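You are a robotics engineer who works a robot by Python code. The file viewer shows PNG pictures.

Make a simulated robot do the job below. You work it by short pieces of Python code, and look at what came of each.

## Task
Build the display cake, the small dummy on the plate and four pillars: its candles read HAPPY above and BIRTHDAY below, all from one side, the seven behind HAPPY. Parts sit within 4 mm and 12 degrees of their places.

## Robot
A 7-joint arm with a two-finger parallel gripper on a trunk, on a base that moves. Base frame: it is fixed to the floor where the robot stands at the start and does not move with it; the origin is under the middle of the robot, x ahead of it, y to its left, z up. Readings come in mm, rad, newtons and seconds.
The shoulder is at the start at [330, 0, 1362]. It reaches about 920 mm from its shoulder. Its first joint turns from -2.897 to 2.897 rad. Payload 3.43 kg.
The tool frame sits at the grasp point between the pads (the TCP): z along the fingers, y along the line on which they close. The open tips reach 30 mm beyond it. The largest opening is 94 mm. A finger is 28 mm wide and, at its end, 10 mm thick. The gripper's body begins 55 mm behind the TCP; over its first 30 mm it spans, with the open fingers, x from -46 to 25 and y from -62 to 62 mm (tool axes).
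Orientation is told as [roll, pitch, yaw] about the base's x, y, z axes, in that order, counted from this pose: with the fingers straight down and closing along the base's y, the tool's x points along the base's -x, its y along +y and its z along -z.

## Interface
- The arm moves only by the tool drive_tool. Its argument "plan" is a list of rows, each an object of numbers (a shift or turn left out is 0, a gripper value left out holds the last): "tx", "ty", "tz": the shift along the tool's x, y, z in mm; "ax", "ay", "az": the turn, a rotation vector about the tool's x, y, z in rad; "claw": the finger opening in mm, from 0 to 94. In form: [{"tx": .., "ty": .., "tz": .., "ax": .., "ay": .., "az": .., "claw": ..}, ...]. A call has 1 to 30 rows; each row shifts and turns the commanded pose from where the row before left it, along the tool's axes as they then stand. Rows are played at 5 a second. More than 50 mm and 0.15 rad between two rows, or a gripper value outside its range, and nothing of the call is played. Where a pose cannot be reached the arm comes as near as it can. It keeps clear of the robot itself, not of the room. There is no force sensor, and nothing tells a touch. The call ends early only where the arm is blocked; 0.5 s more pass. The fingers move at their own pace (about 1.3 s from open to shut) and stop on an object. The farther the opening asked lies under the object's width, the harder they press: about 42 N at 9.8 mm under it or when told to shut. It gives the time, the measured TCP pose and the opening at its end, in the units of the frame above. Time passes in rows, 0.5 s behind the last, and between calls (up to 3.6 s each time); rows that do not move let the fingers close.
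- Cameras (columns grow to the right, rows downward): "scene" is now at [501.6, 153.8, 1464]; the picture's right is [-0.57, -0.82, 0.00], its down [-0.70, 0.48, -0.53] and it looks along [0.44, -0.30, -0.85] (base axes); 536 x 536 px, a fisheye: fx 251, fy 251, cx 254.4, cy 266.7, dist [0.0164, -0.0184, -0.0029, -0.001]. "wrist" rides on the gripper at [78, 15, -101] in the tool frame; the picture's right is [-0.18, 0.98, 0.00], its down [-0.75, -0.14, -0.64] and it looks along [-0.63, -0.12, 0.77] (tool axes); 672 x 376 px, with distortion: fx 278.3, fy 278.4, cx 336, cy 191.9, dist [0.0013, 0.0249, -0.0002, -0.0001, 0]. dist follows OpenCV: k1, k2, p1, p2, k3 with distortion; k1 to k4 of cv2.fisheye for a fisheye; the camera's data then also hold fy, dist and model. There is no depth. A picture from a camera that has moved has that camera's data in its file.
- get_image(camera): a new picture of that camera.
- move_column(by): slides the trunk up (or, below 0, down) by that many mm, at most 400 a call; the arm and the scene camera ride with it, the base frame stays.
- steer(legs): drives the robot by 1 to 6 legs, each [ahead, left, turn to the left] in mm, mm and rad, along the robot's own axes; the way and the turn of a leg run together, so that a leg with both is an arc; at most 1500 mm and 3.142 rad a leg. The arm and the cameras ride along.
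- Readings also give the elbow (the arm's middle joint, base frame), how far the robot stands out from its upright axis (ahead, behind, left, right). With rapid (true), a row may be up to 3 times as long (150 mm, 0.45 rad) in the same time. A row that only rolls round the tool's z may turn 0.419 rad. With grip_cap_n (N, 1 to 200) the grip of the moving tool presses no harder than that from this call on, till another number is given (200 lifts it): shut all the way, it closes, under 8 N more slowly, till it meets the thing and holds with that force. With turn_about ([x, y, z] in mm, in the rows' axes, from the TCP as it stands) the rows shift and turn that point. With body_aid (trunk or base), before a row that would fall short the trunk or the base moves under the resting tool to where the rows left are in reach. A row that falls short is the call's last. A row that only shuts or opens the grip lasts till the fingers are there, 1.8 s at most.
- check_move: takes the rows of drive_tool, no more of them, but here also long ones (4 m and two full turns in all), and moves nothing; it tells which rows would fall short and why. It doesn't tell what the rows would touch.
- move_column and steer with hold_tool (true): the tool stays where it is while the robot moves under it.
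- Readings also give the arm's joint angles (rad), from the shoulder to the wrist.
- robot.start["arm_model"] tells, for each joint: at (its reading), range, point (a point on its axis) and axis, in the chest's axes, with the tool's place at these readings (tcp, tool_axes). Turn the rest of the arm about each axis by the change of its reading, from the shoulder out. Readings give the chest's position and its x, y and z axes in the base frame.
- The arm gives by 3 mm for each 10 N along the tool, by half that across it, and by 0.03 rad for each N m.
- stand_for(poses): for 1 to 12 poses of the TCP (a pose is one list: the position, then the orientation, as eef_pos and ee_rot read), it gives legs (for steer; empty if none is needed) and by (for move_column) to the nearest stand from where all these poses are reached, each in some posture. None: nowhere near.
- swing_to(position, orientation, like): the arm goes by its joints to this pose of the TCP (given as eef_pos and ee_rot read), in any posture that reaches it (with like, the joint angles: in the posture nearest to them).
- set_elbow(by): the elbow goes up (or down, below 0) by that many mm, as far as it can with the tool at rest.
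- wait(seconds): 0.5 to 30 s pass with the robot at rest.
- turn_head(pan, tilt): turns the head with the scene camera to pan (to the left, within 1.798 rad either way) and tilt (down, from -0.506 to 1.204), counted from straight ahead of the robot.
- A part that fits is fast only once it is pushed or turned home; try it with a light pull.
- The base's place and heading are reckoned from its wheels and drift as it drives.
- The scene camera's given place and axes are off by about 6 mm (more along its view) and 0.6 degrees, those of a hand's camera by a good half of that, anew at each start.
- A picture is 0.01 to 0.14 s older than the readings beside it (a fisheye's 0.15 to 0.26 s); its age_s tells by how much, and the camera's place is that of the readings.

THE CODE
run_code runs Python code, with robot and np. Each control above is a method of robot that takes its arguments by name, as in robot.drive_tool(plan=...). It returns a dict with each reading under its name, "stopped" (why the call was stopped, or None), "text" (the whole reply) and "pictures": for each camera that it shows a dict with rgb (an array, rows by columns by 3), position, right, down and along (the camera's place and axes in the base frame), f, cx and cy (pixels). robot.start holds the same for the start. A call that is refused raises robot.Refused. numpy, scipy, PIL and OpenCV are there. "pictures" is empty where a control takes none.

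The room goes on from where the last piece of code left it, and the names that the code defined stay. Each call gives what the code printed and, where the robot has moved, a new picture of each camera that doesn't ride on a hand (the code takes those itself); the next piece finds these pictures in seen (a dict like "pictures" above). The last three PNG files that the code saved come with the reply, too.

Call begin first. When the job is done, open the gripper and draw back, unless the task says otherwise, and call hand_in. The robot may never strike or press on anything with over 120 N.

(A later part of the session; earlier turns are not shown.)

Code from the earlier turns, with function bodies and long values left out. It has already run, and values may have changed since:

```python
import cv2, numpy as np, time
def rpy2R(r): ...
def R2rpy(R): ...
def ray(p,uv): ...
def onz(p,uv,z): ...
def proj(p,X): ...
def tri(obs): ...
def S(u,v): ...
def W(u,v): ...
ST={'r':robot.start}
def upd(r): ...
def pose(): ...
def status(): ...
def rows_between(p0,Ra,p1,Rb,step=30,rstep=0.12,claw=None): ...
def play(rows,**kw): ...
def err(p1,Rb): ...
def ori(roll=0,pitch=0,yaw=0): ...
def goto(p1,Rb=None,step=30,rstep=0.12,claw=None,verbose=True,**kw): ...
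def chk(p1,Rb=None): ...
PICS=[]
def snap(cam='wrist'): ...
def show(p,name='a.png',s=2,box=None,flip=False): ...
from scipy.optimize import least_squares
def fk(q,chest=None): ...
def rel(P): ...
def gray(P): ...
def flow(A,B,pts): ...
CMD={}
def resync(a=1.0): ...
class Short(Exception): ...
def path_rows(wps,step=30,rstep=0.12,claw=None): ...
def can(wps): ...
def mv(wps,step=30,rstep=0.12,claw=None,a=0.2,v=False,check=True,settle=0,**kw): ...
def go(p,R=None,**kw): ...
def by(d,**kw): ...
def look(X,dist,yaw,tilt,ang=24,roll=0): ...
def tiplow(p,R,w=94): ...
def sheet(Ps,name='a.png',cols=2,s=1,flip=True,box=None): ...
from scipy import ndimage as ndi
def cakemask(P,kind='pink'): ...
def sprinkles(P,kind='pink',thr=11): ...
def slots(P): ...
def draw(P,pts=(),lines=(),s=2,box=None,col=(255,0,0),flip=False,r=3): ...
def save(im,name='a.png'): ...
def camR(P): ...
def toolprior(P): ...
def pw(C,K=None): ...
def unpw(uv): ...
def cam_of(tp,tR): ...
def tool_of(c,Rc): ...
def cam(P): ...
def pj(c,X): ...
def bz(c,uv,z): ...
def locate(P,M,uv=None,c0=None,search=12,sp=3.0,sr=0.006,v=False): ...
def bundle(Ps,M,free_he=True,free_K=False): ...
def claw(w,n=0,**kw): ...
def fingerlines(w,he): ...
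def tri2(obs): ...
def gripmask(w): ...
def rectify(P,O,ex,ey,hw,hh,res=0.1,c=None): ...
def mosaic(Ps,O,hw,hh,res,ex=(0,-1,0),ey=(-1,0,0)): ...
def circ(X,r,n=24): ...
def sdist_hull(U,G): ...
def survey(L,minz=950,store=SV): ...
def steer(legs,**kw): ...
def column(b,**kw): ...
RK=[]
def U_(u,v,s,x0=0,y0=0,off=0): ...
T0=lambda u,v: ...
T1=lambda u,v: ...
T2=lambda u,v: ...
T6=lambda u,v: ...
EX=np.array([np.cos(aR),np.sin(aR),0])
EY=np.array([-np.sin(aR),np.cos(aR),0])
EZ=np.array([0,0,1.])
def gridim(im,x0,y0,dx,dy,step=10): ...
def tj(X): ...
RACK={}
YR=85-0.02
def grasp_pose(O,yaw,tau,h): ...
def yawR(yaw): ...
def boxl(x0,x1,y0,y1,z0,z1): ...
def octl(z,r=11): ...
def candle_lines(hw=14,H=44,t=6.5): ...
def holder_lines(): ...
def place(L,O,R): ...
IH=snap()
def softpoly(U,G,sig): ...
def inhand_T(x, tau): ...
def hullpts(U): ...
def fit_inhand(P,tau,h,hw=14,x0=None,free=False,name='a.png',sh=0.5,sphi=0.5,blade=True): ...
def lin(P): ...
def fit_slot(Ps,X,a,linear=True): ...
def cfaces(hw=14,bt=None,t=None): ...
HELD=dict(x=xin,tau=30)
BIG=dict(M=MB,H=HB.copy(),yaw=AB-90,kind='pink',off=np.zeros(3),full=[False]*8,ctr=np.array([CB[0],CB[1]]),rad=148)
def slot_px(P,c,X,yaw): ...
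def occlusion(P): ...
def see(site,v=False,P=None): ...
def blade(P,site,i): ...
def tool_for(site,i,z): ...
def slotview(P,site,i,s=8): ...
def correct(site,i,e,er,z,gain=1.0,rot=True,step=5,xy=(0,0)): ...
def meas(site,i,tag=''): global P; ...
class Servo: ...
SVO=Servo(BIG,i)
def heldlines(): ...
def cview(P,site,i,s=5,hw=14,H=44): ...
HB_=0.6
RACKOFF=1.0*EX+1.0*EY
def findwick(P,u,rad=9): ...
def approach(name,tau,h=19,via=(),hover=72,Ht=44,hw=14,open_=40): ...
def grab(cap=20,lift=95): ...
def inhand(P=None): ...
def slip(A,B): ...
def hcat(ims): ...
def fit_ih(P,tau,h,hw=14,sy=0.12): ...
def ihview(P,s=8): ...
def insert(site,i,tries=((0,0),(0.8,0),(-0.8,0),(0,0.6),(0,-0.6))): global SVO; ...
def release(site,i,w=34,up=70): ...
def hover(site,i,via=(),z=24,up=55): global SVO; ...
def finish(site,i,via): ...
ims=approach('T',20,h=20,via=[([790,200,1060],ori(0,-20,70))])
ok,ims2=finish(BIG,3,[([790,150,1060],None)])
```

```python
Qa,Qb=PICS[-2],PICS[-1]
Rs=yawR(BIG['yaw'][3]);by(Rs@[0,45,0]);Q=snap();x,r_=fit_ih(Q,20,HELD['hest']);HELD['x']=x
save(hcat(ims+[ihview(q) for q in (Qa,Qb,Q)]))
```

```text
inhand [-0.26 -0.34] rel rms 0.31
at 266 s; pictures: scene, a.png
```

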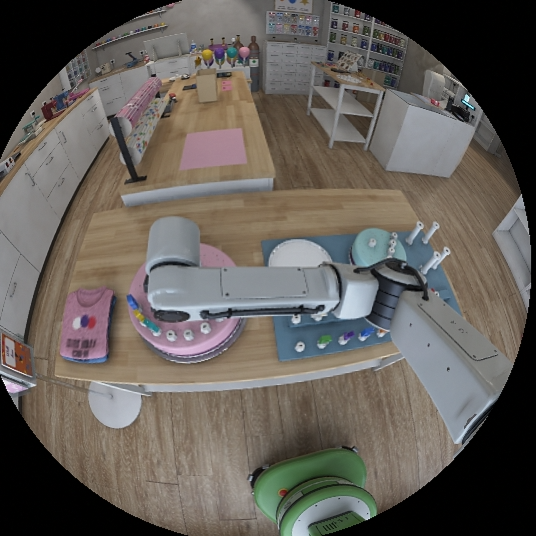

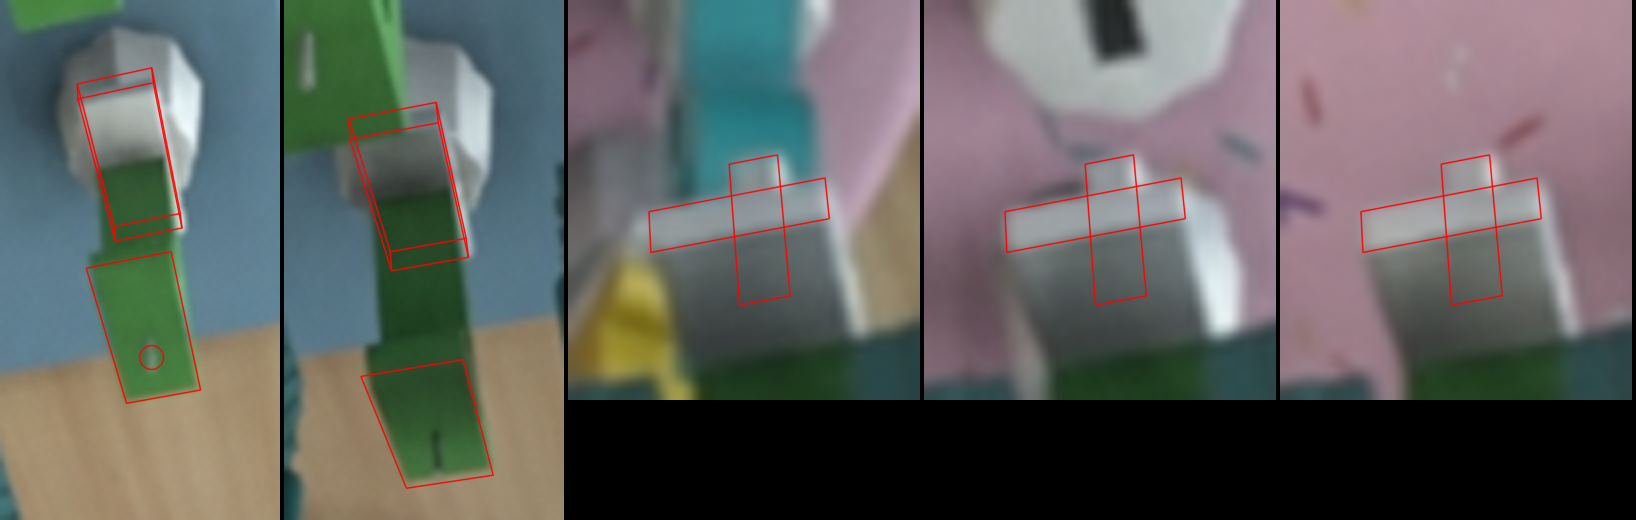

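```python
def hover(site,i,via=(),z=20,up=55,side=35):
    global SVO
    HELD['x']=np.array([-0.3,-0.43,HELD['hest'],0]);Rs=yawR(site['yaw'][i])
    if 'T' in site: Rs=site['T'][0].T@Rs
    p,R=tool_for(site,i,z);mv(list(via)+[(p+[0,0,up]+Rs@[0,side,0],R)],a=0.3,settle=1);Q=snap();go(p+[0,0,25]+Rs@[0,side,0],R,step=15,settle=1,a=0.3)
    P=snap();fits=[fit_ih(q,HELD['tau'],HELD['hest'],HELD['hw']) for q in (Q,P)]
    good=[f for f in fits if f[1]<0.4];assert len(good)==2,'in-hand fit failed'
    xs=np.array([f[0] for f in good]);assert np.ptp(xs[:,0])<0.6,'fits disagree';HELD['x']=xs.mean(0)
    p,R=tool_for(site,i,z);mv([(p+[0,0,25],R),(p,R)],step=15,settle=1,a=0.3)
    SVO=Servo(site,i);SVO.meas('hover')
    if np.linalg.norm(SVO.er)>0.45: correct(site,i,SVO.e,SVO.er,z);SVO.B=[];SVO.meas('turned')
    print('elbow',ST['r']['elbow']);return ihview(P,6)
by([0,0,40])
ok,ims2=finish(BIG,3,[]);save(hcat(ims2))
```

```text
inhand [-0.31 -0.35] rel rms 0.29
inhand [-0.27 -0.36] rel rms 0.31
hover cmd [-0.11 -0.71 19.72] tip [-0.11 -0.71 19.72] rot [-0.04 -0.15  0.2 ] n 84
elbow [685.4, -50.7, 1128.0]
z cmd [-0.1  -0.72 19.73] tip [-0.1  -0.72 19.73] rot [-0.04 -0.15  0.2 ] n 85
z cmd [-0.72  0.6   9.28] tip [-0.94  0.86  9.56] rot [-0.04 -0.17  0.24] n 83
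z cmd [-0.62  0.29  5.13] tip [-0.86  0.16  5.39] rot [-0.09 -0.19  0.23] n 80
z cmd [-0.66  0.32  2.54] tip [-1.14  0.21  2.64] rot [-0.03 -0.18  0.21] n 79
in? cmd [-0.5   0.35 -2.5 ] tip [-0.54  0.88 -2.99] rot [-0.02 -0.17  0.21] n 78
in? cmd [-0.52  0.61 -5.5 ] tip [-0.84  0.38 -5.22] rot [-0.25 -0.19  0.26] n 79
push cmd [ -0.84   0.38 -10.  ] tip [-0.84  0.39 -9.15] rot [-0.13 -0.17  0.21] n 79
push cmd [ -0.84   0.39 -14.  ] tip [ -1.12   0.38 -13.34] rot [-0.09 -0.16  0.2 ] n 79
push cmd [ -1.12   0.38 -17.5 ] tip [ -0.64   0.39 -15.62] rot [-0.06 -0.07  0.23] n 73
seated at [ -0.64   0.39 -15.62] slip 0.3
OK
at 282 s; pictures: scene, a.png
```

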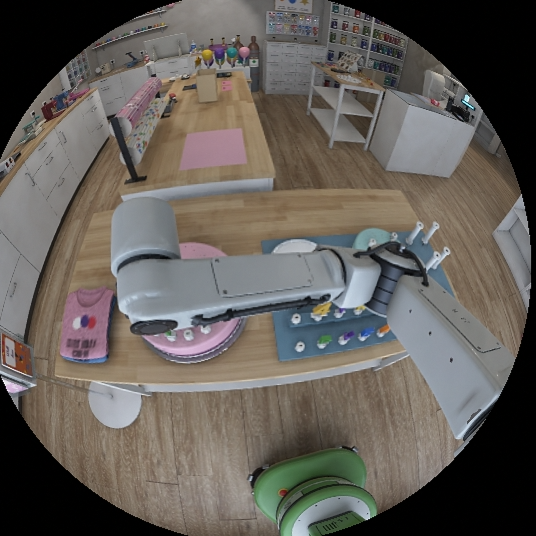

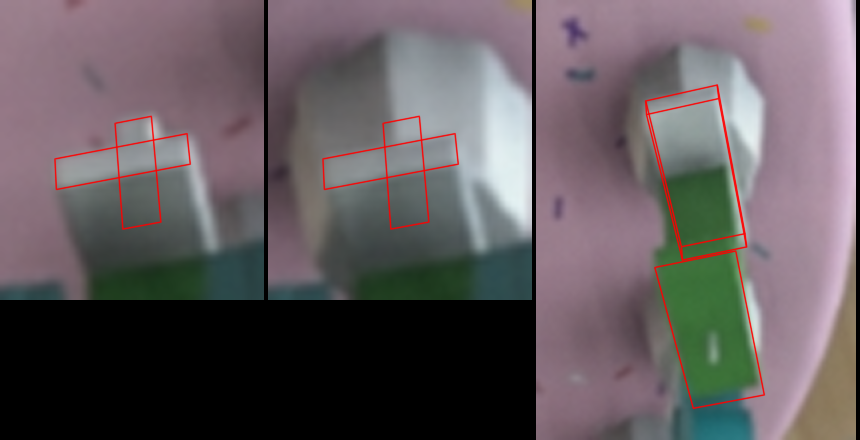

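```python
AIM=np.array([-0.65,0.38])
ims=approach('H1',20,h=20,via=[([790,100,1060],ori(0,-20,YR)),([760,-150,1040],None)])
grab()
ok,ims2=finish(BIG,4,[([760,-150,1050],None),([790,100,1060],None)]);save(hcat(ims+ims2))
```

```text
wick off a,b -1.23 0.9 q 24
elbow [369.9, -294.3, 1152.2] q [1.801, 0.99, -1.778, 1.632, 1.321, -1.433, -1.59]
w 11.8 h 18.52 18.79
inhand [ 0.04 -0.17] rel rms 0.32
inhand [-3.53 -0.07] rel rms 0.28
Traceback (most recent call last):
  File "code53", line 5, in <module>
    ok,ims2=finish(BIG,4,[([760,-150,1050],None),([790,100,1060],None)]);save(hcat(ims+ims2))
            ~~~~~~^^^^^^^^^^^^^^^^^^^^^^^^^^^^^^^^^^^^^^^^^^^^^^^^^^^^^^
  File "code49", line 3, in finish
    ims=[hover(site,i,via=via)]
         ~~~~~^^^^^^^^^^^^^^^^
  File "code52", line 9, in hover
    xs=np.array([f[0] for f in good]);assert np.ptp(xs[:,0])<0.6,'fits disagree';HELD['x']=xs.mean(0)
                                             ^^^^^^^^^^^^^^^^^^^
AssertionError: fits disagree
at 302 s; pictures: scene
```

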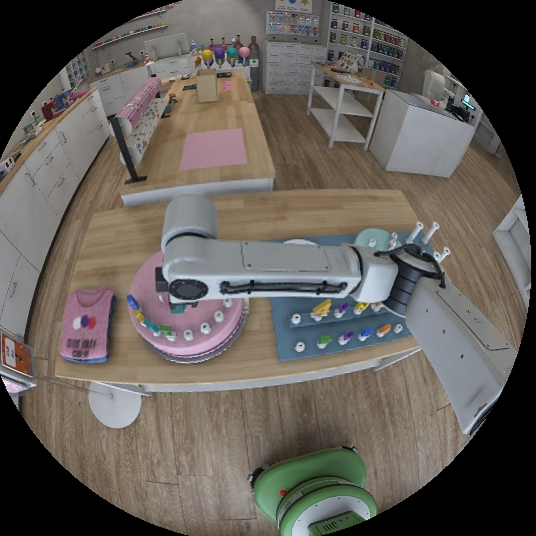

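```python
Qa,Qb=PICS[-2],PICS[-1];out=[]
for x in ([0.04,-0.17],[-3.53,-0.07]):
    HELD['x']=np.array([*x,HELD['hest'],0]);out+=[ihview(Qa,6),ihview(Qb,6)]
save(hcat(ims+out))
```

```text
at 302 s; pictures: a.png
```

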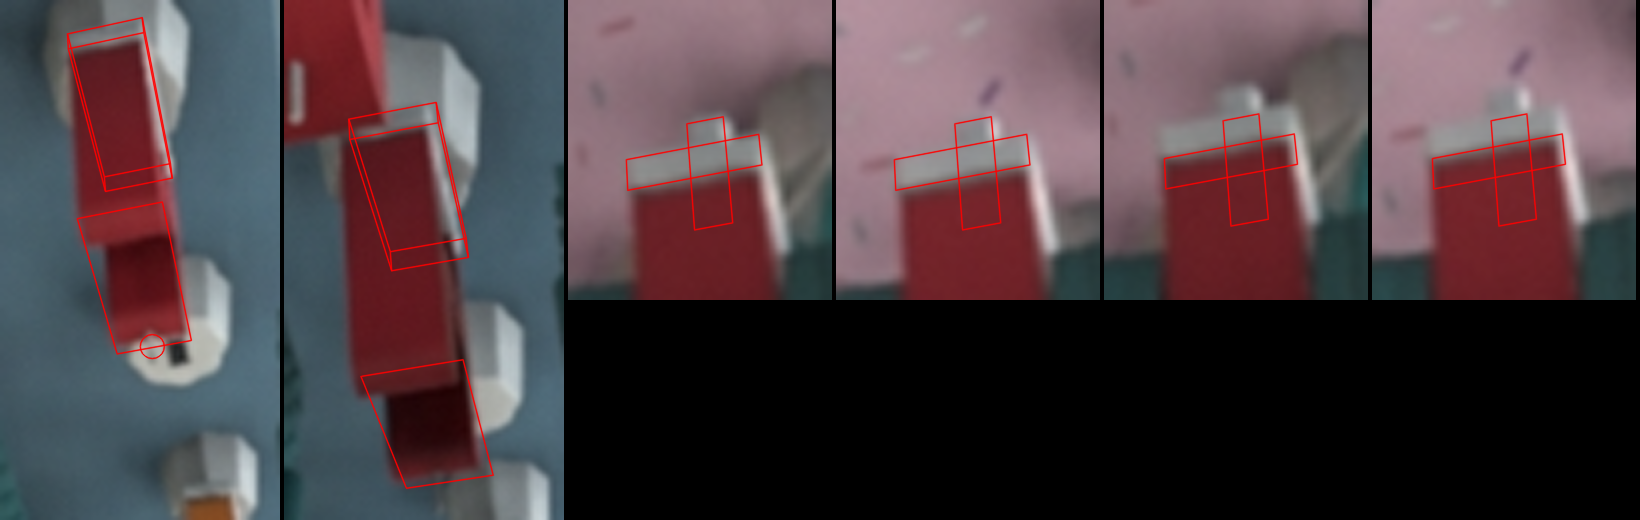

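```python
def fit_ih(P,tau,h,hw=14,sy=0.1):
    faces=lambda x:[tj(f@inhand_T([x[0],x[1],h,0],tau)[1].T+inhand_T([x[0],x[1],h,0],tau)[0]) for f in cfaces(hw)]
    im=(P['rgb']/255.)**2.2*400
    def setup(x):
        F=faces(x);A=np.vstack(F[:3]);lo=np.floor(A.min(0)-6).astype(int);hi=np.ceil(A.max(0)+6).astype(int)
        yy,xx=np.mgrid[lo[1]:hi[1],lo[0]:hi[0]];G=np.stack([xx,yy],-1).reshape(-1,2)
        d=np.minimum(sdist_hull(np.vstack(F[:2]),G),sdist_hull(F[2],G));a,b=F[2][2],F[2][3];nn=np.array([-(b-a)[1],(b-a)[0]]);nn/=np.linalg.norm(nn);nn*=np.sign(nn[1])
        G=G[(d<3.5)&((G-a)@nn<2.5)];return G,im[G[:,1],G[:,0]]
    def res(x,G,I,ret=False):
        F=faces(x);s=0.77;mb=softpoly(hullpts(np.vstack(F[:2])),G,s);mp=softpoly(hullpts(np.vstack(F[2:])),G,s)
        b1=softpoly(F[1],G,s);p1=softpoly(F[3],G,s);p2=softpoly(F[4],G,s);bg=(1-mb)*(1-mp);g=(G-G.mean(0))/15
        A=np.stack([bg,bg*g[:,0],bg*g[:,1],bg*g[:,0]**2,bg*g[:,0]*g[:,1],mb*(1-mp),b1*(1-mp),mp,p1,p2],1)
        c=np.linalg.solve(A.T@A+1e-3*np.eye(A.shape[1]),A.T@I);e=A@c-I
        if ret: return np.sqrt(np.mean(e**2))/I.std(),np.ptp(c[7])/abs(c[7].mean())+np.linalg.norm(c[7]-c[5])/np.linalg.norm(c[7]+c[5])
        return e.ravel()/8
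    best=None
    for dx in (-3,-1.5,0,1.5,3):
        xs=np.array([dx,-0.4])
        for it in range(2):
            G,I=setup(xs);xs=least_squares(res,xs,args=(G,I),loss='soft_l1',bounds=([-7,-0.4-2*sy],[7,-0.4+2*sy]),max_nfev=20).x
        r,ch=res(xs,G,I,True)
        if best is None or r+0.6*ch<best[0]+0.6*best[2]: best=(r,xs,ch)
    print('inhand',best[1].round(2),'rel rms',round(best[0],2),'chroma',round(best[2],2));return np.array([*best[1],h,0]),best[0]
fit_ih(Qb,20,HELD['hest']);by([0,0,30])
ok,ims2=finish(BIG,4,[]);save(hcat(ims2))
```

```text
inhand [ 0.14 -0.2 ] rel rms 0.31 chroma 0.08
inhand [ 0.2 -0.2] rel rms 0.32 chroma 0.13
inhand [ 0.26 -0.2 ] rel rms 0.29 chroma 0.12
hover cmd [ 0.61 -0.63 19.62] tip [ 0.61 -0.63 19.62] rot [-0.14 -0.08 -0.01] n 74
elbow [683.0, -91.2, 1139.1]
z cmd [ 0.64 -0.66 19.67] tip [ 0.64 -0.66 19.67] rot [-0.15 -0.09 -0.01] n 76
z cmd [-1.09  1.02  9.01] tip [-1.52  1.67  9.02] rot [-0.1  -0.06 -0.02] n 69
z cmd [-0.78  0.55  5.09] tip [-1.04  0.89  5.28] rot [-0.07 -0.08 -0.05] n 68
z cmd [-0.88  0.3   2.54] tip [-1.58  0.07  2.68] rot [-0.1  -0.08 -0.04] n 67
in? cmd [-0.65  0.38 -2.5 ] tip [-0.63  0.3  -2.99] rot [-0.11 -0.08 -0.04] n 71
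in? cmd [-0.64  0.34 -5.5 ] tip [-0.84  0.41 -5.4 ] rot [-0.18  0.01 -0.02] n 69
push cmd [ -0.84   0.41 -10.  ] tip [-1.43  0.48 -9.6 ] rot [-0.17 -0.08 -0.  ] n 65
push cmd [ -1.43   0.48 -14.  ] tip [ -1.48   0.51 -12.91] rot [-0.19 -0.11 -0.02] n 61
push cmd [ -1.48   0.51 -17.5 ] tip [ -1.55   0.53 -16.32] rot [-0.16 -0.13 -0.02] n 61
seated at [ -1.55   0.53 -16.32] slip -0.0
OK
at 317 s; pictures: scene, a.png
```

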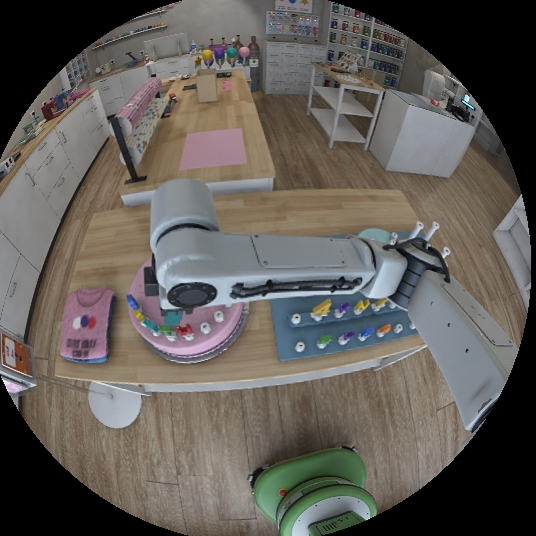

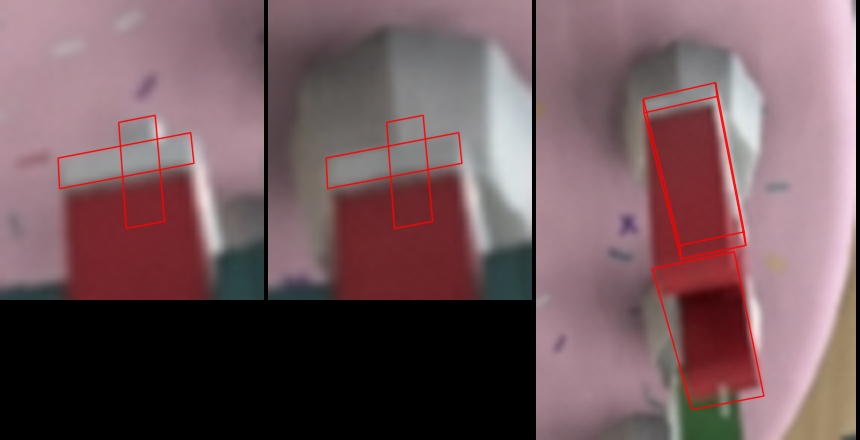

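```python
AIM=np.array([-0.8,0.4])
ims=approach('D',20,h=20,via=[([790,100,1060],ori(0,-20,YR)),([760,-150,1040],None)])
grab()
ok,ims2=finish(BIG,5,[([760,-150,1050],None),([790,100,1060],ori(0,-20,100))]);save(hcat(ims+ims2))
```

```text
wick off a,b -0.92 1.25 q 43
elbow [395.7, -304.9, 1162.9] q [1.721, 1.014, -1.674, 1.393, 1.381, -1.456, -1.777]
w 11.9 h 19.08 19.18
inhand [ 0.27 -0.2 ] rel rms 0.4 chroma 0.19
inhand [ 0.28 -0.22] rel rms 0.39 chroma 0.17
hover cmd [ 0.2   0.17 18.99] tip [ 0.2   0.17 18.99] rot [-0.09  0.11 -0.13] n 73
elbow [684.7, -116.7, 1156.4]
z cmd [ 0.17  0.18 18.95] tip [ 0.17  0.18 18.95] rot [-0.09  0.1  -0.13] n 75
z cmd [-0.96 -0.42  9.15] tip [-1.13 -1.25  9.3 ] rot [-0.15  0.06 -0.1 ] n 72
z cmd [-0.83  0.26  4.87] tip [-0.9  -0.03  4.62] rot [-0.11  0.09 -0.11] n 72
z cmd [-0.79  0.42  2.54] tip [-0.76  0.46  2.68] rot [-0.08  0.09 -0.13] n 70
in? cmd [-0.8  0.4 -2.5] tip [-0.84  1.21 -1.79] rot [-0.1   0.11 -0.11] n 74
in? cmd [-0.82  0.8  -5.5 ] tip [-0.99  0.57 -4.64] rot [-0.2   0.07 -0.1 ] n 71
push cmd [ -0.99   0.57 -10.  ] tip [-0.93  0.54 -9.19] rot [-0.13  0.08 -0.12] n 66
push cmd [ -0.93   0.54 -14.  ] tip [ -0.7    0.53 -13.51] rot [-0.16  0.04 -0.11] n 67
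push cmd [ -0.7    0.53 -17.5 ] tip [ -0.63   0.56 -15.28] rot [-0.09  0.11 -0.1 ] n 67
seated at [ -0.63   0.56 -15.28] slip 0.3
OK
at 350 s; pictures: scene, a.png
```

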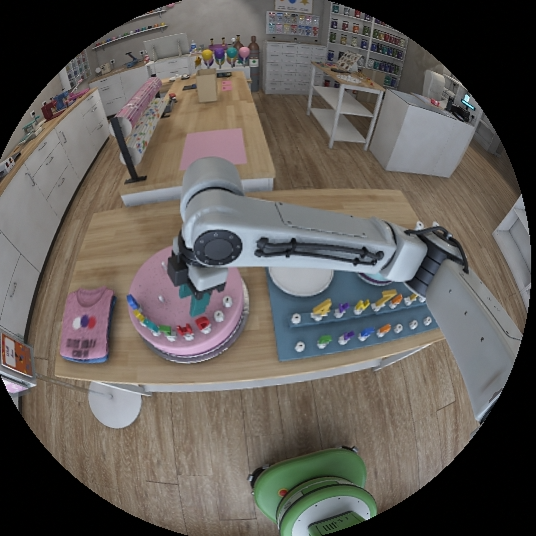

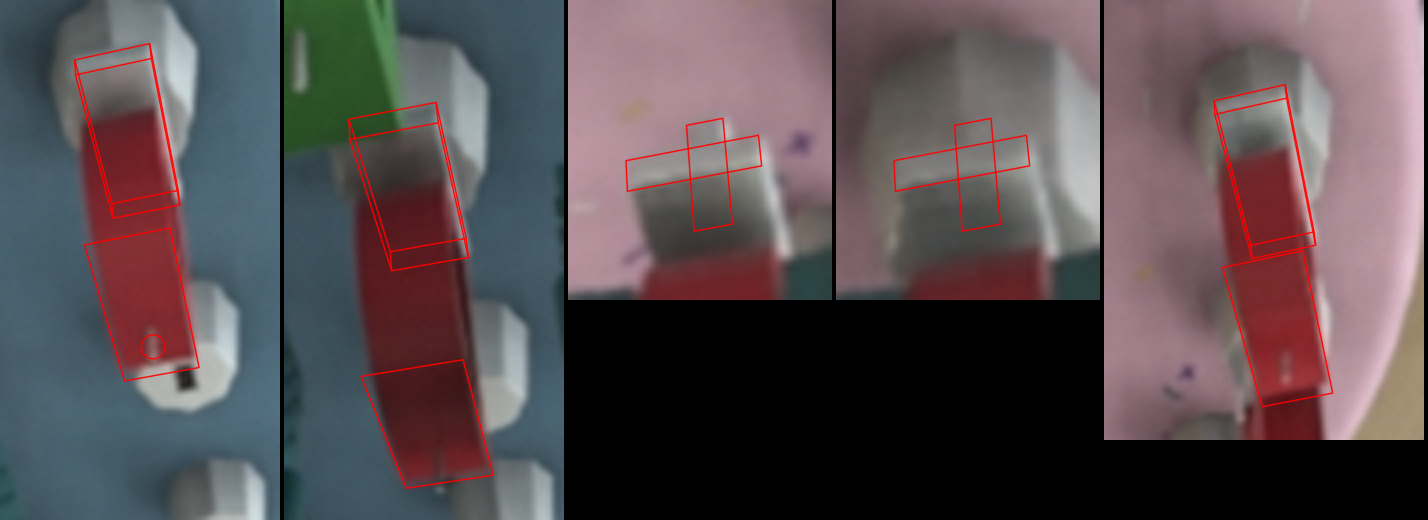

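```python
fit_ih.__defaults__=(14,0.01)
def hover(site,i,via=(),z=20,up=55,side=35):
    global SVO
    HELD['x']=np.array([-0.3,-0.4,HELD['hest'],0]);Rs=yawR(site['yaw'][i])
    if 'T' in site: Rs=site['T'][0].T@Rs
    p,R=tool_for(site,i,z);mv(list(via)+[(p+[0,0,up]+Rs@[0,side,0],R)],a=0.3,settle=1);Q=snap();go(p+[0,0,25]+Rs@[0,side,0],R,step=15,settle=1,a=0.3)
    P=snap();fits=[fit_ih(q,HELD['tau'],HELD['hest'],HELD['hw']) for q in (Q,P)]
    good=[f for f in fits if f[1]<0.55];assert len(good)==2,'in-hand fit failed'
    xs=np.array([f[0] for f in good]);assert np.ptp(xs[:,0])<0.6 and abs(xs[:,0].mean())<2.5,'fits disagree';HELD['x']=xs.mean(0)
    p,R=tool_for(site,i,z);mv([(p+[0,0,25],R),(p,R)],step=15,settle=1,a=0.3)
    SVO=Servo(site,i);SVO.meas('hover')
    if np.linalg.norm(SVO.er)>0.45: correct(site,i,SVO.e,SVO.er,z);SVO.B=[];SVO.meas('turned')
    print('elbow',ST['r']['elbow']);return ihview(P,6)
AIM=np.array([-0.8,0.38])
ims=approach('A1',20,h=20,via=[([790,100,1060],ori(0,-20,YR)),([770,-100,1040],None)])
grab()
ok,ims2=finish(BIG,6,[([770,-100,1050],None),([800,100,1060],ori(0,-20,110))]);save(hcat(ims+ims2))
```

```text
wick off a,b -0.36 1.75 q 46
elbow [354.9, -275.8, 1131.0] q [1.848, 0.937, -1.946, 1.946, 1.183, -1.401, -1.274]
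w 11.4 h 21.08 20.58
inhand [-0.29 -0.38] rel rms 0.31 chroma 0.38
inhand [-0.32 -0.38] rel rms 0.26 chroma 0.35
hover cmd [-0.19  0.22 20.07] tip [-0.19  0.22 20.07] rot [-0.21  0.18  0.03] n 69
elbow [699.2, -119.4, 1177.3]
z cmd [-0.18  0.24 20.08] tip [-0.18  0.24 20.08] rot [-0.21  0.21  0.03] n 70
z cmd [-0.88  0.56  9.12] tip [-0.97  0.73  9.23] rot [-0.19  0.09  0.08] n 71
z cmd [-0.77  0.55  5.29] tip [-0.7   0.88  5.86] rot [-0.2   0.12  0.06] n 71
z cmd [-0.84  0.26  2.58] tip [-0.97 -0.11  2.81] rot [-0.16  0.09  0.04] n 74
in? cmd [-0.8   0.38 -2.5 ] tip [-0.64  0.42 -1.81] rot [-0.18  0.11  0.04] n 73
in? cmd [-0.72  0.4  -5.5 ] tip [-0.55 -0.02 -5.55] rot [-0.08  0.18  0.01] n 72
push cmd [ -0.55  -0.02 -10.  ] tip [ -0.62   0.43 -10.36] rot [-0.1   0.16  0.03] n 71
push cmd [ -0.62   0.43 -14.  ] tip [ -0.52   0.41 -14.47] rot [-0.22  0.17  0.06] n 66
push cmd [ -0.52   0.41 -17.5 ] tip [ -0.63   0.48 -15.51] rot [-0.25  0.18  0.05] n 66
seated at [ -0.63   0.48 -15.51] slip -0.0
OK
at 380 s; pictures: scene, a.png
```

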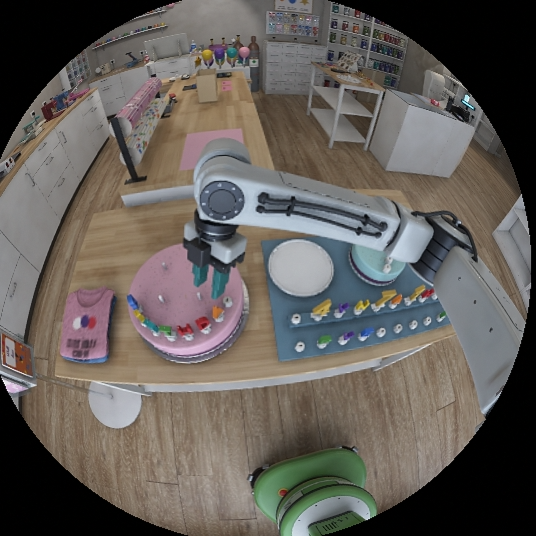

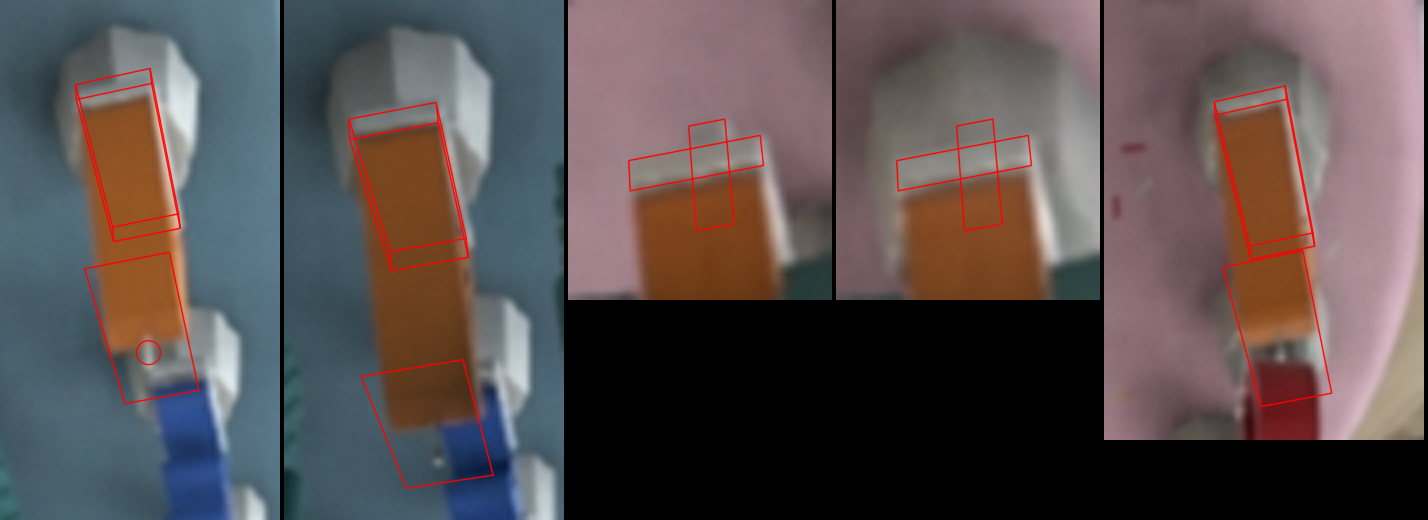

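```python
ims=approach('Y1',20,h=20,via=[([800,100,1060],ori(0,-20,110)),([780,-40,1030],ori(0,-20,YR))])
grab()
ok,ims2=finish(BIG,7,[([790,-20,1050],None),([830,100,1060],ori(0,-20,125))]);save(hcat(ims+ims2))
```

```text
wick off a,b -1.13 7.19 q 11
Traceback (most recent call last):
  File "code58", line 2, in <module>
    ims=approach('Y1',20,h=20,via=[([800,100,1060],ori(0,-20,110)),([780,-40,1030],ori(0,-20,YR))])
  File "code44", line 18, in approach
    assert q>15 and abs(da)<4 and abs(db)<5,'wick not found'
           ^^^^^^^^^^^^^^^^^^^^^^^^^^^^^^^^
AssertionError: wick not found
at 385 s; pictures: scene
```

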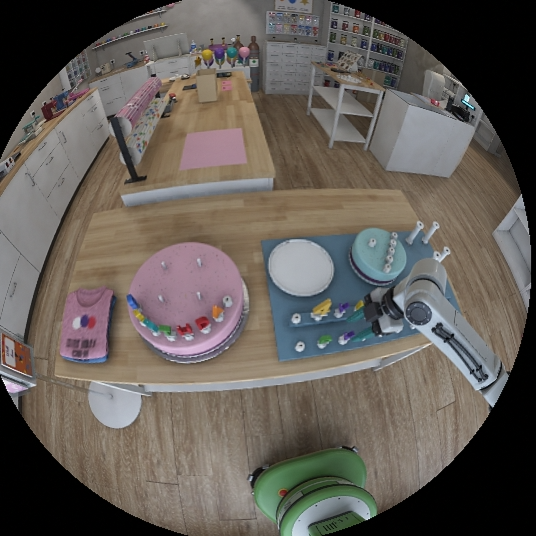

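```python
P=PICS[-1];O=RACK['Y1']+RACKOFF;c=cam_of(CMD['p'],CMD['R']);Wk=O+10.5*EY+46.3*EZ;u=pj(c,Wk);print(u)
bx=(int(u[0])-35,max(0,int(u[1])-95),int(u[0])+35,max(0,int(u[1])-95)+130)
save(hcat([draw(P,pts=[u],r=12,lines=[pj(c,l) for l in place(candle_lines(14,44,6.2),O,yawR(YR))],s=6,box=bx),draw(P,s=6,box=bx)]));print(bx)
```

```text
[333.55492661 122.34389841]
(298, 27, 368, 157)
at 385 s; pictures: a.png
```

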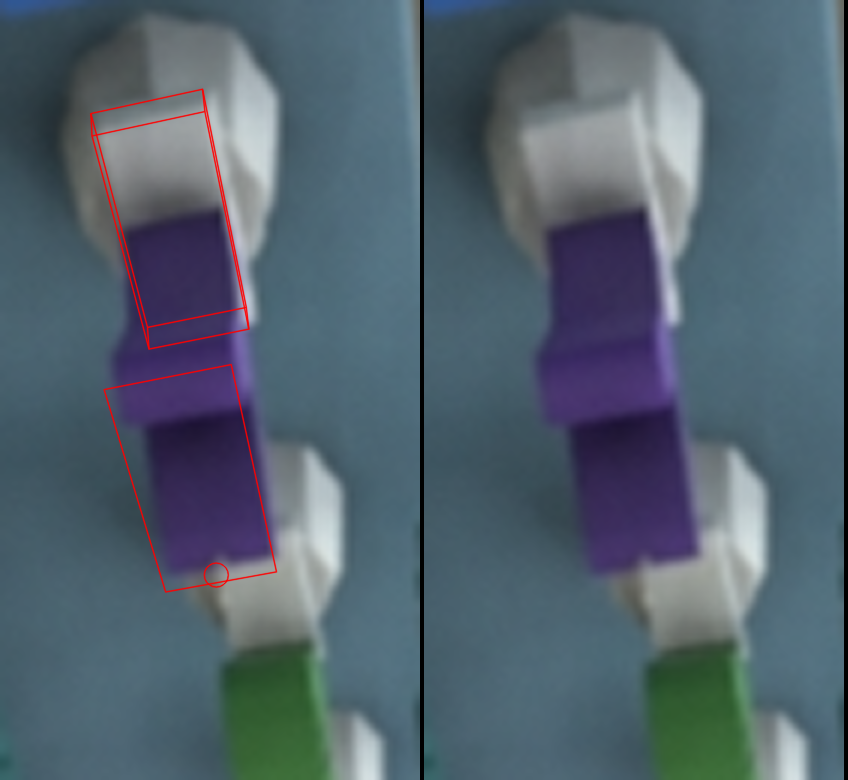

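```python
def descend(name,tau,da,db,h=20,Ht=44,hw=14):
    O=RACK[name]+RACKOFF+(da+0.4)*EX+0.5*db*EY
    p,R=grasp_pose(O,YR,tau,h);go(p,R,step=12,a=0,settle=1);P=snap()
    Oi,Ri=inhand_T([0,-0.4,h-HB_,0],tau);L=[tj(l@Ri.T+Oi) for l in candle_lines(hw,Ht,6.2)];v0=max(0,int(L[0][:,1].min())-25)
    HELD.update(tau=tau,h=h,hw=hw,x=None,name=name,Ht=Ht);return [draw(P,lines=L,s=4,box=(300,v0,370,v0+130))]
ims=descend('Y1',20,-0.85,0.6)
grab()
ok,ims2=finish(BIG,7,[([790,-20,1050],None),([830,100,1060],ori(0,-20,125))]);save(hcat(ims+ims2))
```

```text
w 11.4 h 17.92 18.36
inhand [ 0.36 -0.38] rel rms 0.33 chroma 0.37
inhand [ 0.37 -0.38] rel rms 0.33 chroma 0.34
hover cmd [ 0.42  0.91 19.97] tip [ 0.42  0.91 19.97] rot [-0.07  0.04 -0.11] n 74
elbow [717.0, -103.2, 1198.9]
z cmd [ 0.44  0.89 20.01] tip [ 0.44  0.89 20.01] rot [-0.08  0.06 -0.11] n 75
z cmd [-0.61  0.15  8.71] tip [-0.42 -0.08  8.43] rot [-0.02  0.01 -0.08] n 75
z cmd [-0.56  0.22  4.97] tip [-0.09 -0.1   4.91] rot [-0.07  0.02 -0.07] n 76
z cmd [-0.77  0.25  2.38] tip [-0.69 -0.13  2.03] rot [-0.06  0.01 -0.09] n 72
in? cmd [-0.8   0.38 -2.5 ] tip [-1.59  0.84 -1.86] rot [-0.06  0.01 -0.1 ] n 74
in? cmd [-1.2   0.61 -5.5 ] tip [-1.26  0.51 -4.57] rot [-0.34  0.05 -0.06] n 69
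push cmd [ -1.26   0.51 -10.  ] tip [ -1.54   0.41 -10.29] rot [-0.14  0.01 -0.04] n 64
push cmd [ -1.54   0.41 -14.  ] tip [ -1.7    0.46 -14.65] rot [-0.13 -0.   -0.08] n 67
push cmd [ -1.7    0.46 -17.5 ] tip [ -1.71   0.39 -16.06] rot [-0.03 -0.14 -0.08] n 66
seated at [ -1.71   0.39 -16.06] slip 0.1
OK
at 408 s; pictures: scene, a.png
```

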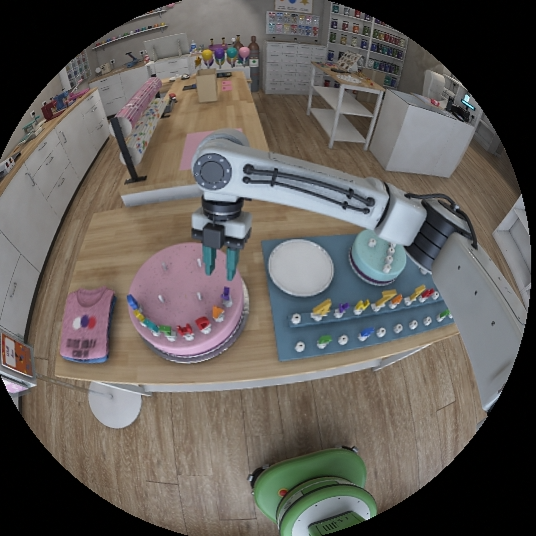

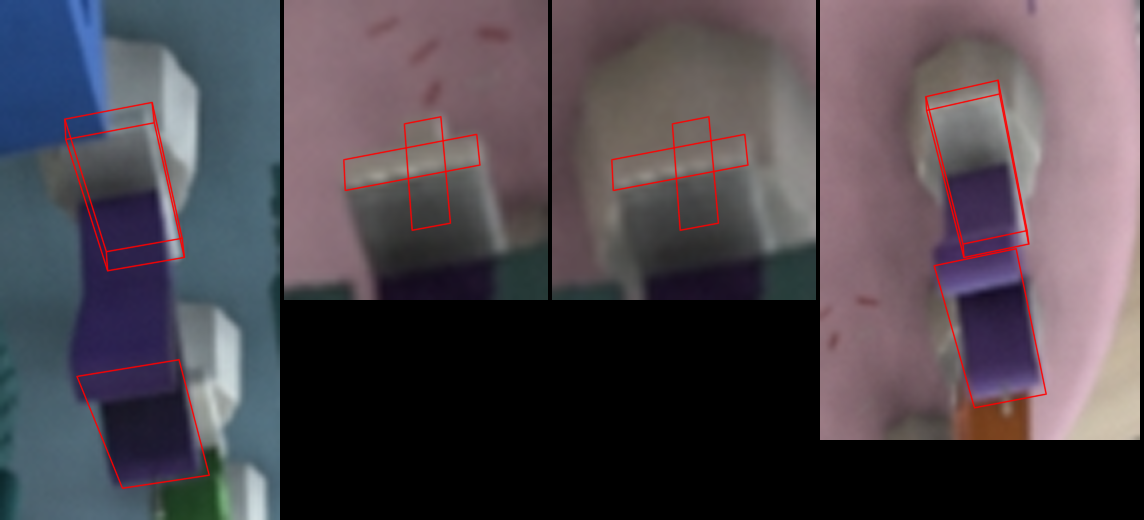

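```python
mv([([800,200,1080],ori(0,-20,80)),([740,330,1060],ori(0,-20,0))],claw=94)
p,R=look([790,335,935],215,-5,45,ang=18);print(p,tiplow(p,R));go(p,R,v=True,settle=1);P=see(BIG,True)
L=[pj(P['cam'],l) for i in range(8) for l in place(candle_lines(14,44,6.2),BIG['H'][i],yawR(BIG['yaw'][i]))]
save(np.vstack([draw(P,s=3,box=(120,0,560,200),flip=True),draw(P,lines=L,s=3,box=(120,0,560,200),flip=True)]))
```

```text
[ 725.76034289  344.10561002 1017.50720959] 986.3945112210359
mv [ 725.8  344.1 1017.5] err [-0.56 -0.41  0.99] [ 0.0005 -0.0027  0.001 ] w 93.7 elbow [745.6, 67.3, 1238.5]
see n 8 rms 0.09 slots [] d [ 0.2  0.1 -0.5]
at 415 s; pictures: scene, a.png
```

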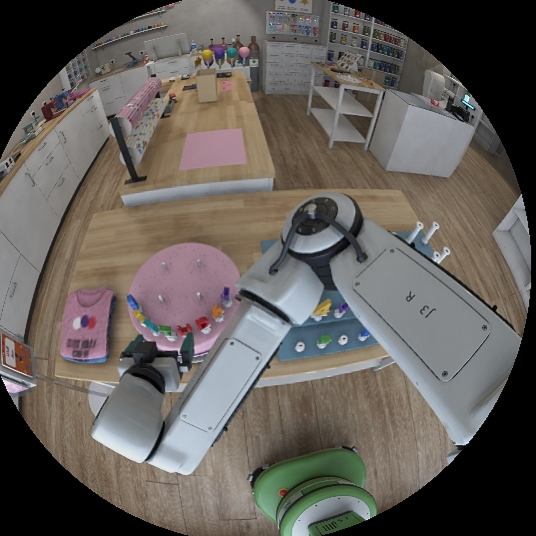

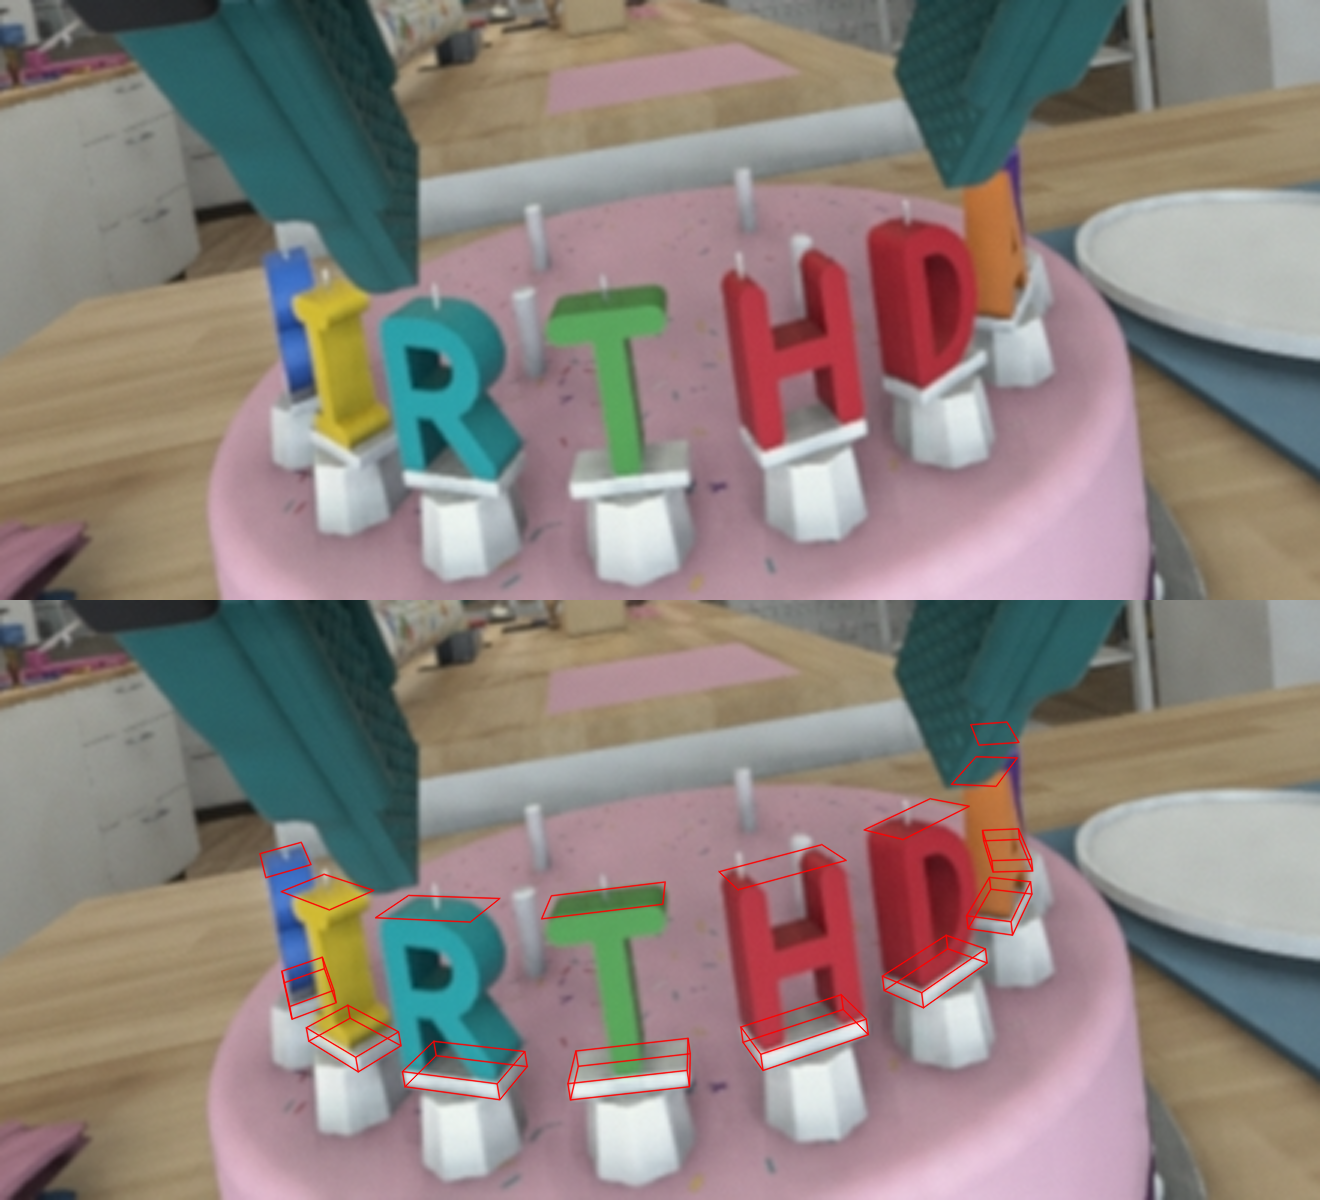

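```python
PL=[]
go([700,300,1060],ori(0,-30,-15))
p,R=look([950,-35,815],400,-28,50,ang=20);print(p,tiplow(p,R),cam_of(p,R)[0],p-R@[0,0,205],can([(p+[0,0,80],R),(p,R)]))
p2,R2=look([950,-35,815],420,-32,62,ang=20);print(p2,tiplow(p2,R2),cam_of(p2,R2)[0],p2-R2@[0,0,205],can([(p+[0,0,80],R),(p,R),(p2,R2)]))
print(robot.check_move(plan=rows_between(CMD['p'],CMD['R'],p2,R2,100,0.3))['text'])
```

```text
[740.83708767  98.92767598 947.58765864] 917.5794081441364 [631.07119635 175.67430055 956.89609999] [ 602.17978277  172.65307277 1079.35911862] (True, 'every row is in reach')
[716.12057404 136.90657909 895.99295254] 844.7864467099189 [612.79815971 220.60916739 877.45656207] [562.62025888 232.82422154 992.23462291] (False, 'would fall short: row 8, 9 (row 8: joint 3, 6 at its end (1 is at the shoulder); short by 22.0 mm and 0.07 rad; another posture of the arm reaches the last pose; with body_aid the robot looks for a place from which the rows are in reach)')
would fall short: row 3 (row 3: joint 6, 7 at its end (1 is at the shoulder); short by 67.0 mm and 0.192 rad; another posture of the arm reaches the last pose; with body_aid the robot looks for a place from which the rows are in reach)
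at 416 s; pictures: scene
```

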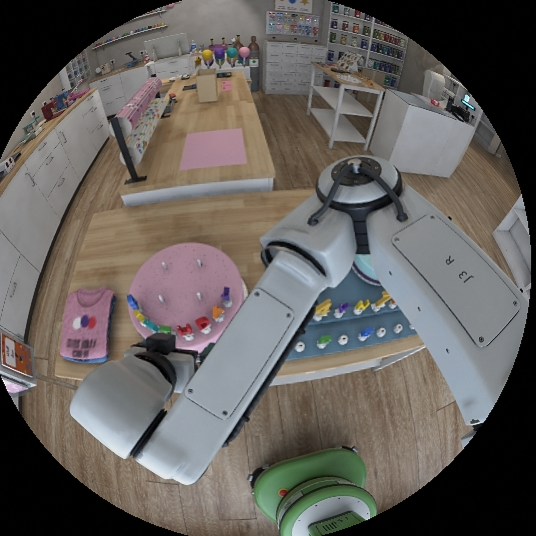

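```python
go(p+[0,0,80],R,v=True);go(p,R,v=True,settle=1,step=20);PL.append(snap())
by([0,0,80])
o=survey([(-10,10,240,(900,-30,820)),(50,10,215,(960,-20,820))],minz=900,store=[]) if False else []
save(draw(PL[0],s=5,box=(170,30,470,190),flip=True));status()
```

```text
mv [ 740.8   98.9 1027.6] err [ 0.56 -3.03 -0.39] [-0.0013  0.0003 -0.0018] w 93.7 elbow [752.6, -98.3, 1303.7]
mv [740.8  98.9 947.6] err [-1.14 -0.33 -0.69] [-0.0023 -0.0003 -0.0006] w 93.7 elbow [718.2, -116.8, 1209.4]
t 420.0 pos [738.9, 99.4, 1028.1] rot [-0.003, -0.874, -0.488] w 93.7 q [0.377, 1.47, -2.482, 2.508, 0.482, -2.016, 2.848] elbow [752.5, -98.4, 1295.5] chest [404.0, 12.5, 1364.2] base [74.1, 9.9, 0.005]
at 420 s; pictures: scene, a.png
```

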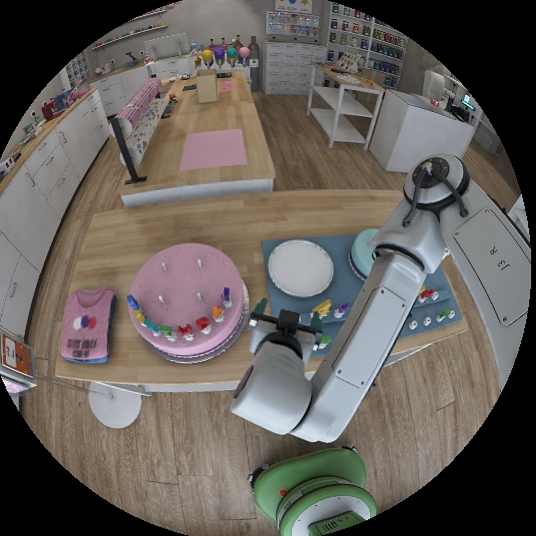

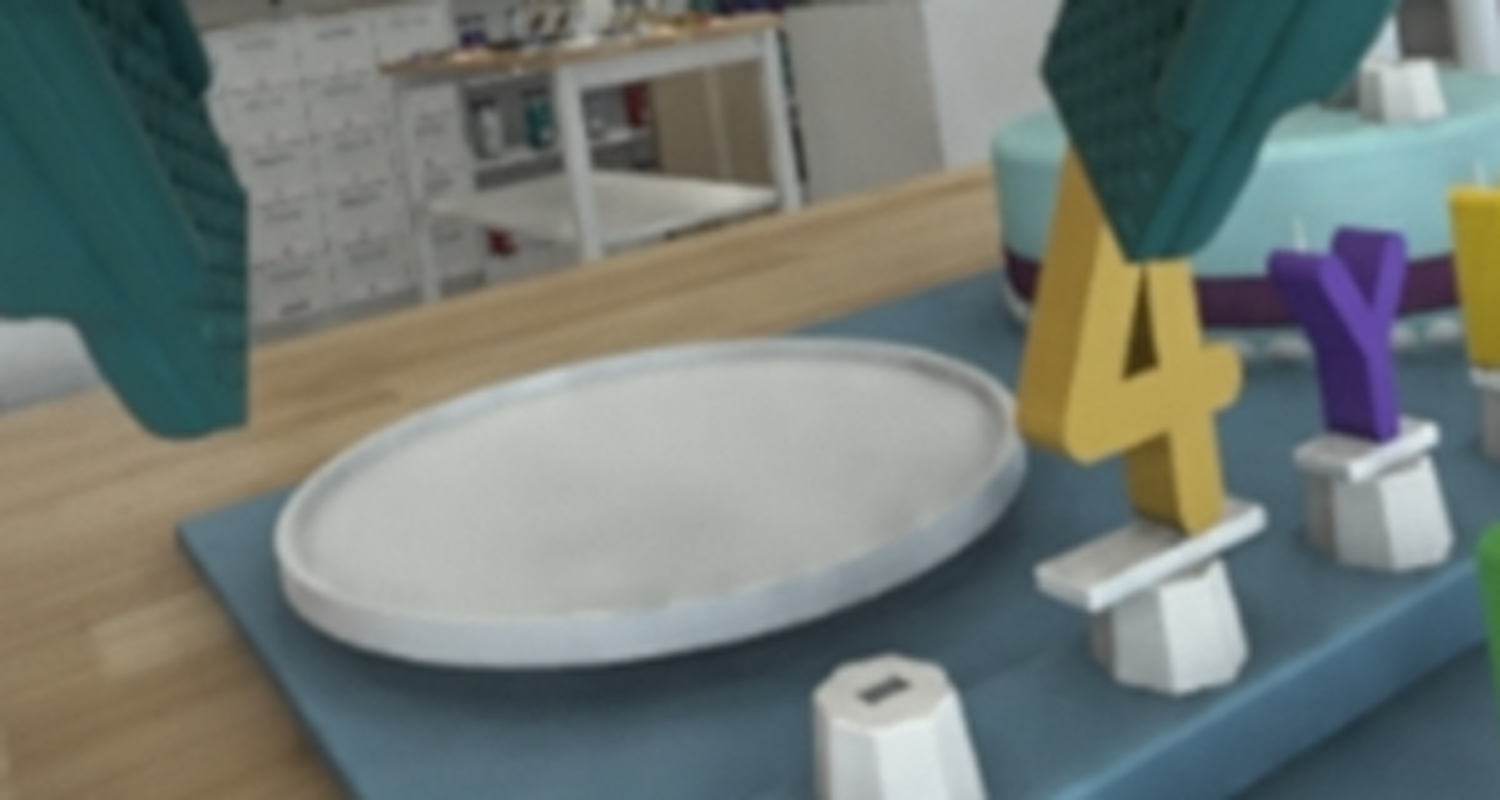

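```python
go([830,20,1030],ori(0,-10,0),v=True)
def shots(L,minz=900):
    out=[]
    for yaw,tilt,dist,X in L:
        p,R=look(X,dist,yaw,tilt);ok,t=can([(p,R)])
        if ok and tiplow(p,R)>minz:
            r=go(p,R,settle=2);P=snap();out.append(P);print(yaw,tilt,p.round(),round(tiplow(p,R)),'elbow',r['elbow'])
        else: print('skip',yaw,tilt,p.round(),round(tiplow(p,R)),t[:100])
    return out
PL+=shots([(0,-5,270,(935,-35,820)),(60,0,270,(950,-40,820)),(110,0,270,(950,-30,820))],minz=935)
def edge_pts(P,U,Nn,rad=4,ch=None):
    im=cv2.GaussianBlur(P['rgb'].astype(np.float32),(0,0),0.6);ts=np.arange(-rad,rad+.01,0.25)
    G=(U[:,None,:]+ts[None,:,None]*Nn[:,None,:]).astype(np.float32);V=cv2.remap(im,G[...,0],G[...,1],cv2.INTER_CUBIC)
    d=np.linalg.norm(np.gradient(V,axis=1),axis=2)*4;k=d[:,1:-1].argmax(1)+1;n=np.arange(len(U))
    a,b,c=d[n,k-1],d[n,k],d[n,k+1];t=ts[k]+0.25*np.clip(0.5*(a-c)/np.minimum(a-2*b+c,-1e-6),-1,1)
    return U+t[:,None]*Nn,b
def hull_samples(U,sp=3):
    Hh=hullpts(U);c=Hh.mean(0);o=[];n=[]
    for a,b in zip(Hh,np.roll(Hh,-1,0)):
        t=b-a;l=np.linalg.norm(t);nn=np.array([t[1],-t[0]])/l;nn*=np.sign((a-c)@nn)
        for s in np.arange(0.5,max(1,int(l/sp)))/max(1,int(l/sp)): o.append(a+s*t);n.append(nn)
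    return np.array(o),np.array(n)
def fit_sil(Ps,model,x0,rads=(8,5,3,2),minq=12,prior=None,valid=None):
    x=np.array(x0,float)
    for rad in rads:
        D=[]
        for P in Ps:
            c=cam(P);U,Nn=hull_samples(pj(c,model(x)));ok=(U[:,0]>rad+1)&(U[:,0]<670-rad)&(U[:,1]>rad+1)&(U[:,1]<374-rad);U,Nn=U[ok],Nn[ok]
            gm=ndi.binary_dilation(gripmask(P['w']),iterations=3);ok=~gm[U[:,1].astype(int),U[:,0].astype(int)];U,Nn=U[ok],Nn[ok]
            if valid: ok=valid(P,U,Nn);U,Nn=U[ok],Nn[ok]
            if len(U)==0: continue
            E,q=edge_pts(P,U,Nn,rad);D.append((c,E[q>minq]))
        f=lambda x:np.concatenate([sdist_hull(pj(c,model(x)),E) for c,E in D]+([prior(x)] if prior else []))
        s=least_squares(f,x,loss='cauchy',f_scale=0.7);x=s.x
    print('fit',x.round(2),'med',np.median(np.abs(s.fun)).round(2),'n',len(s.fun));return x
pm=lambda x:np.vstack([circ([x[0],x[1],x[3]],x[2],120),circ([x[0],x[1],x[4]],x[2],120)])
Ps=PL+[IH,RK[3],RK[4]]
xp=fit_sil(Ps,pm,[962,-38,92,818,829],rads=(14,10,6,4,2))
save(np.vstack([np.hstack([draw(P,lines=[pj(cam(P),circ([xp[0],xp[1],z],xp[2],90)) for z in xp[3:]],s=2,box=(180,0,520,230)) for P in Q]) for Q in (PL[:2],PL[2:4])]))
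```

```text
mv [ 830.   20. 1030.] err [-0.1  1.2  0.7] [0.002  0.0005 0.0023] w 93.7 elbow [669.9, -244.4, 1417.3]
0 -5 [917. -27. 968.] 937 elbow [712.9, -197.9, 1371.0]
60 0 [927. -62. 966.] 936 elbow [693.9, -221.8, 1367.4]
110 0 [953. -62. 966.] 936 elbow [703.2, -208.6, 1360.3]
fit [963.27 -27.47 101.78 817.39 826.84] med 0.31 n 705
at 428 s; pictures: scene, a.png
```

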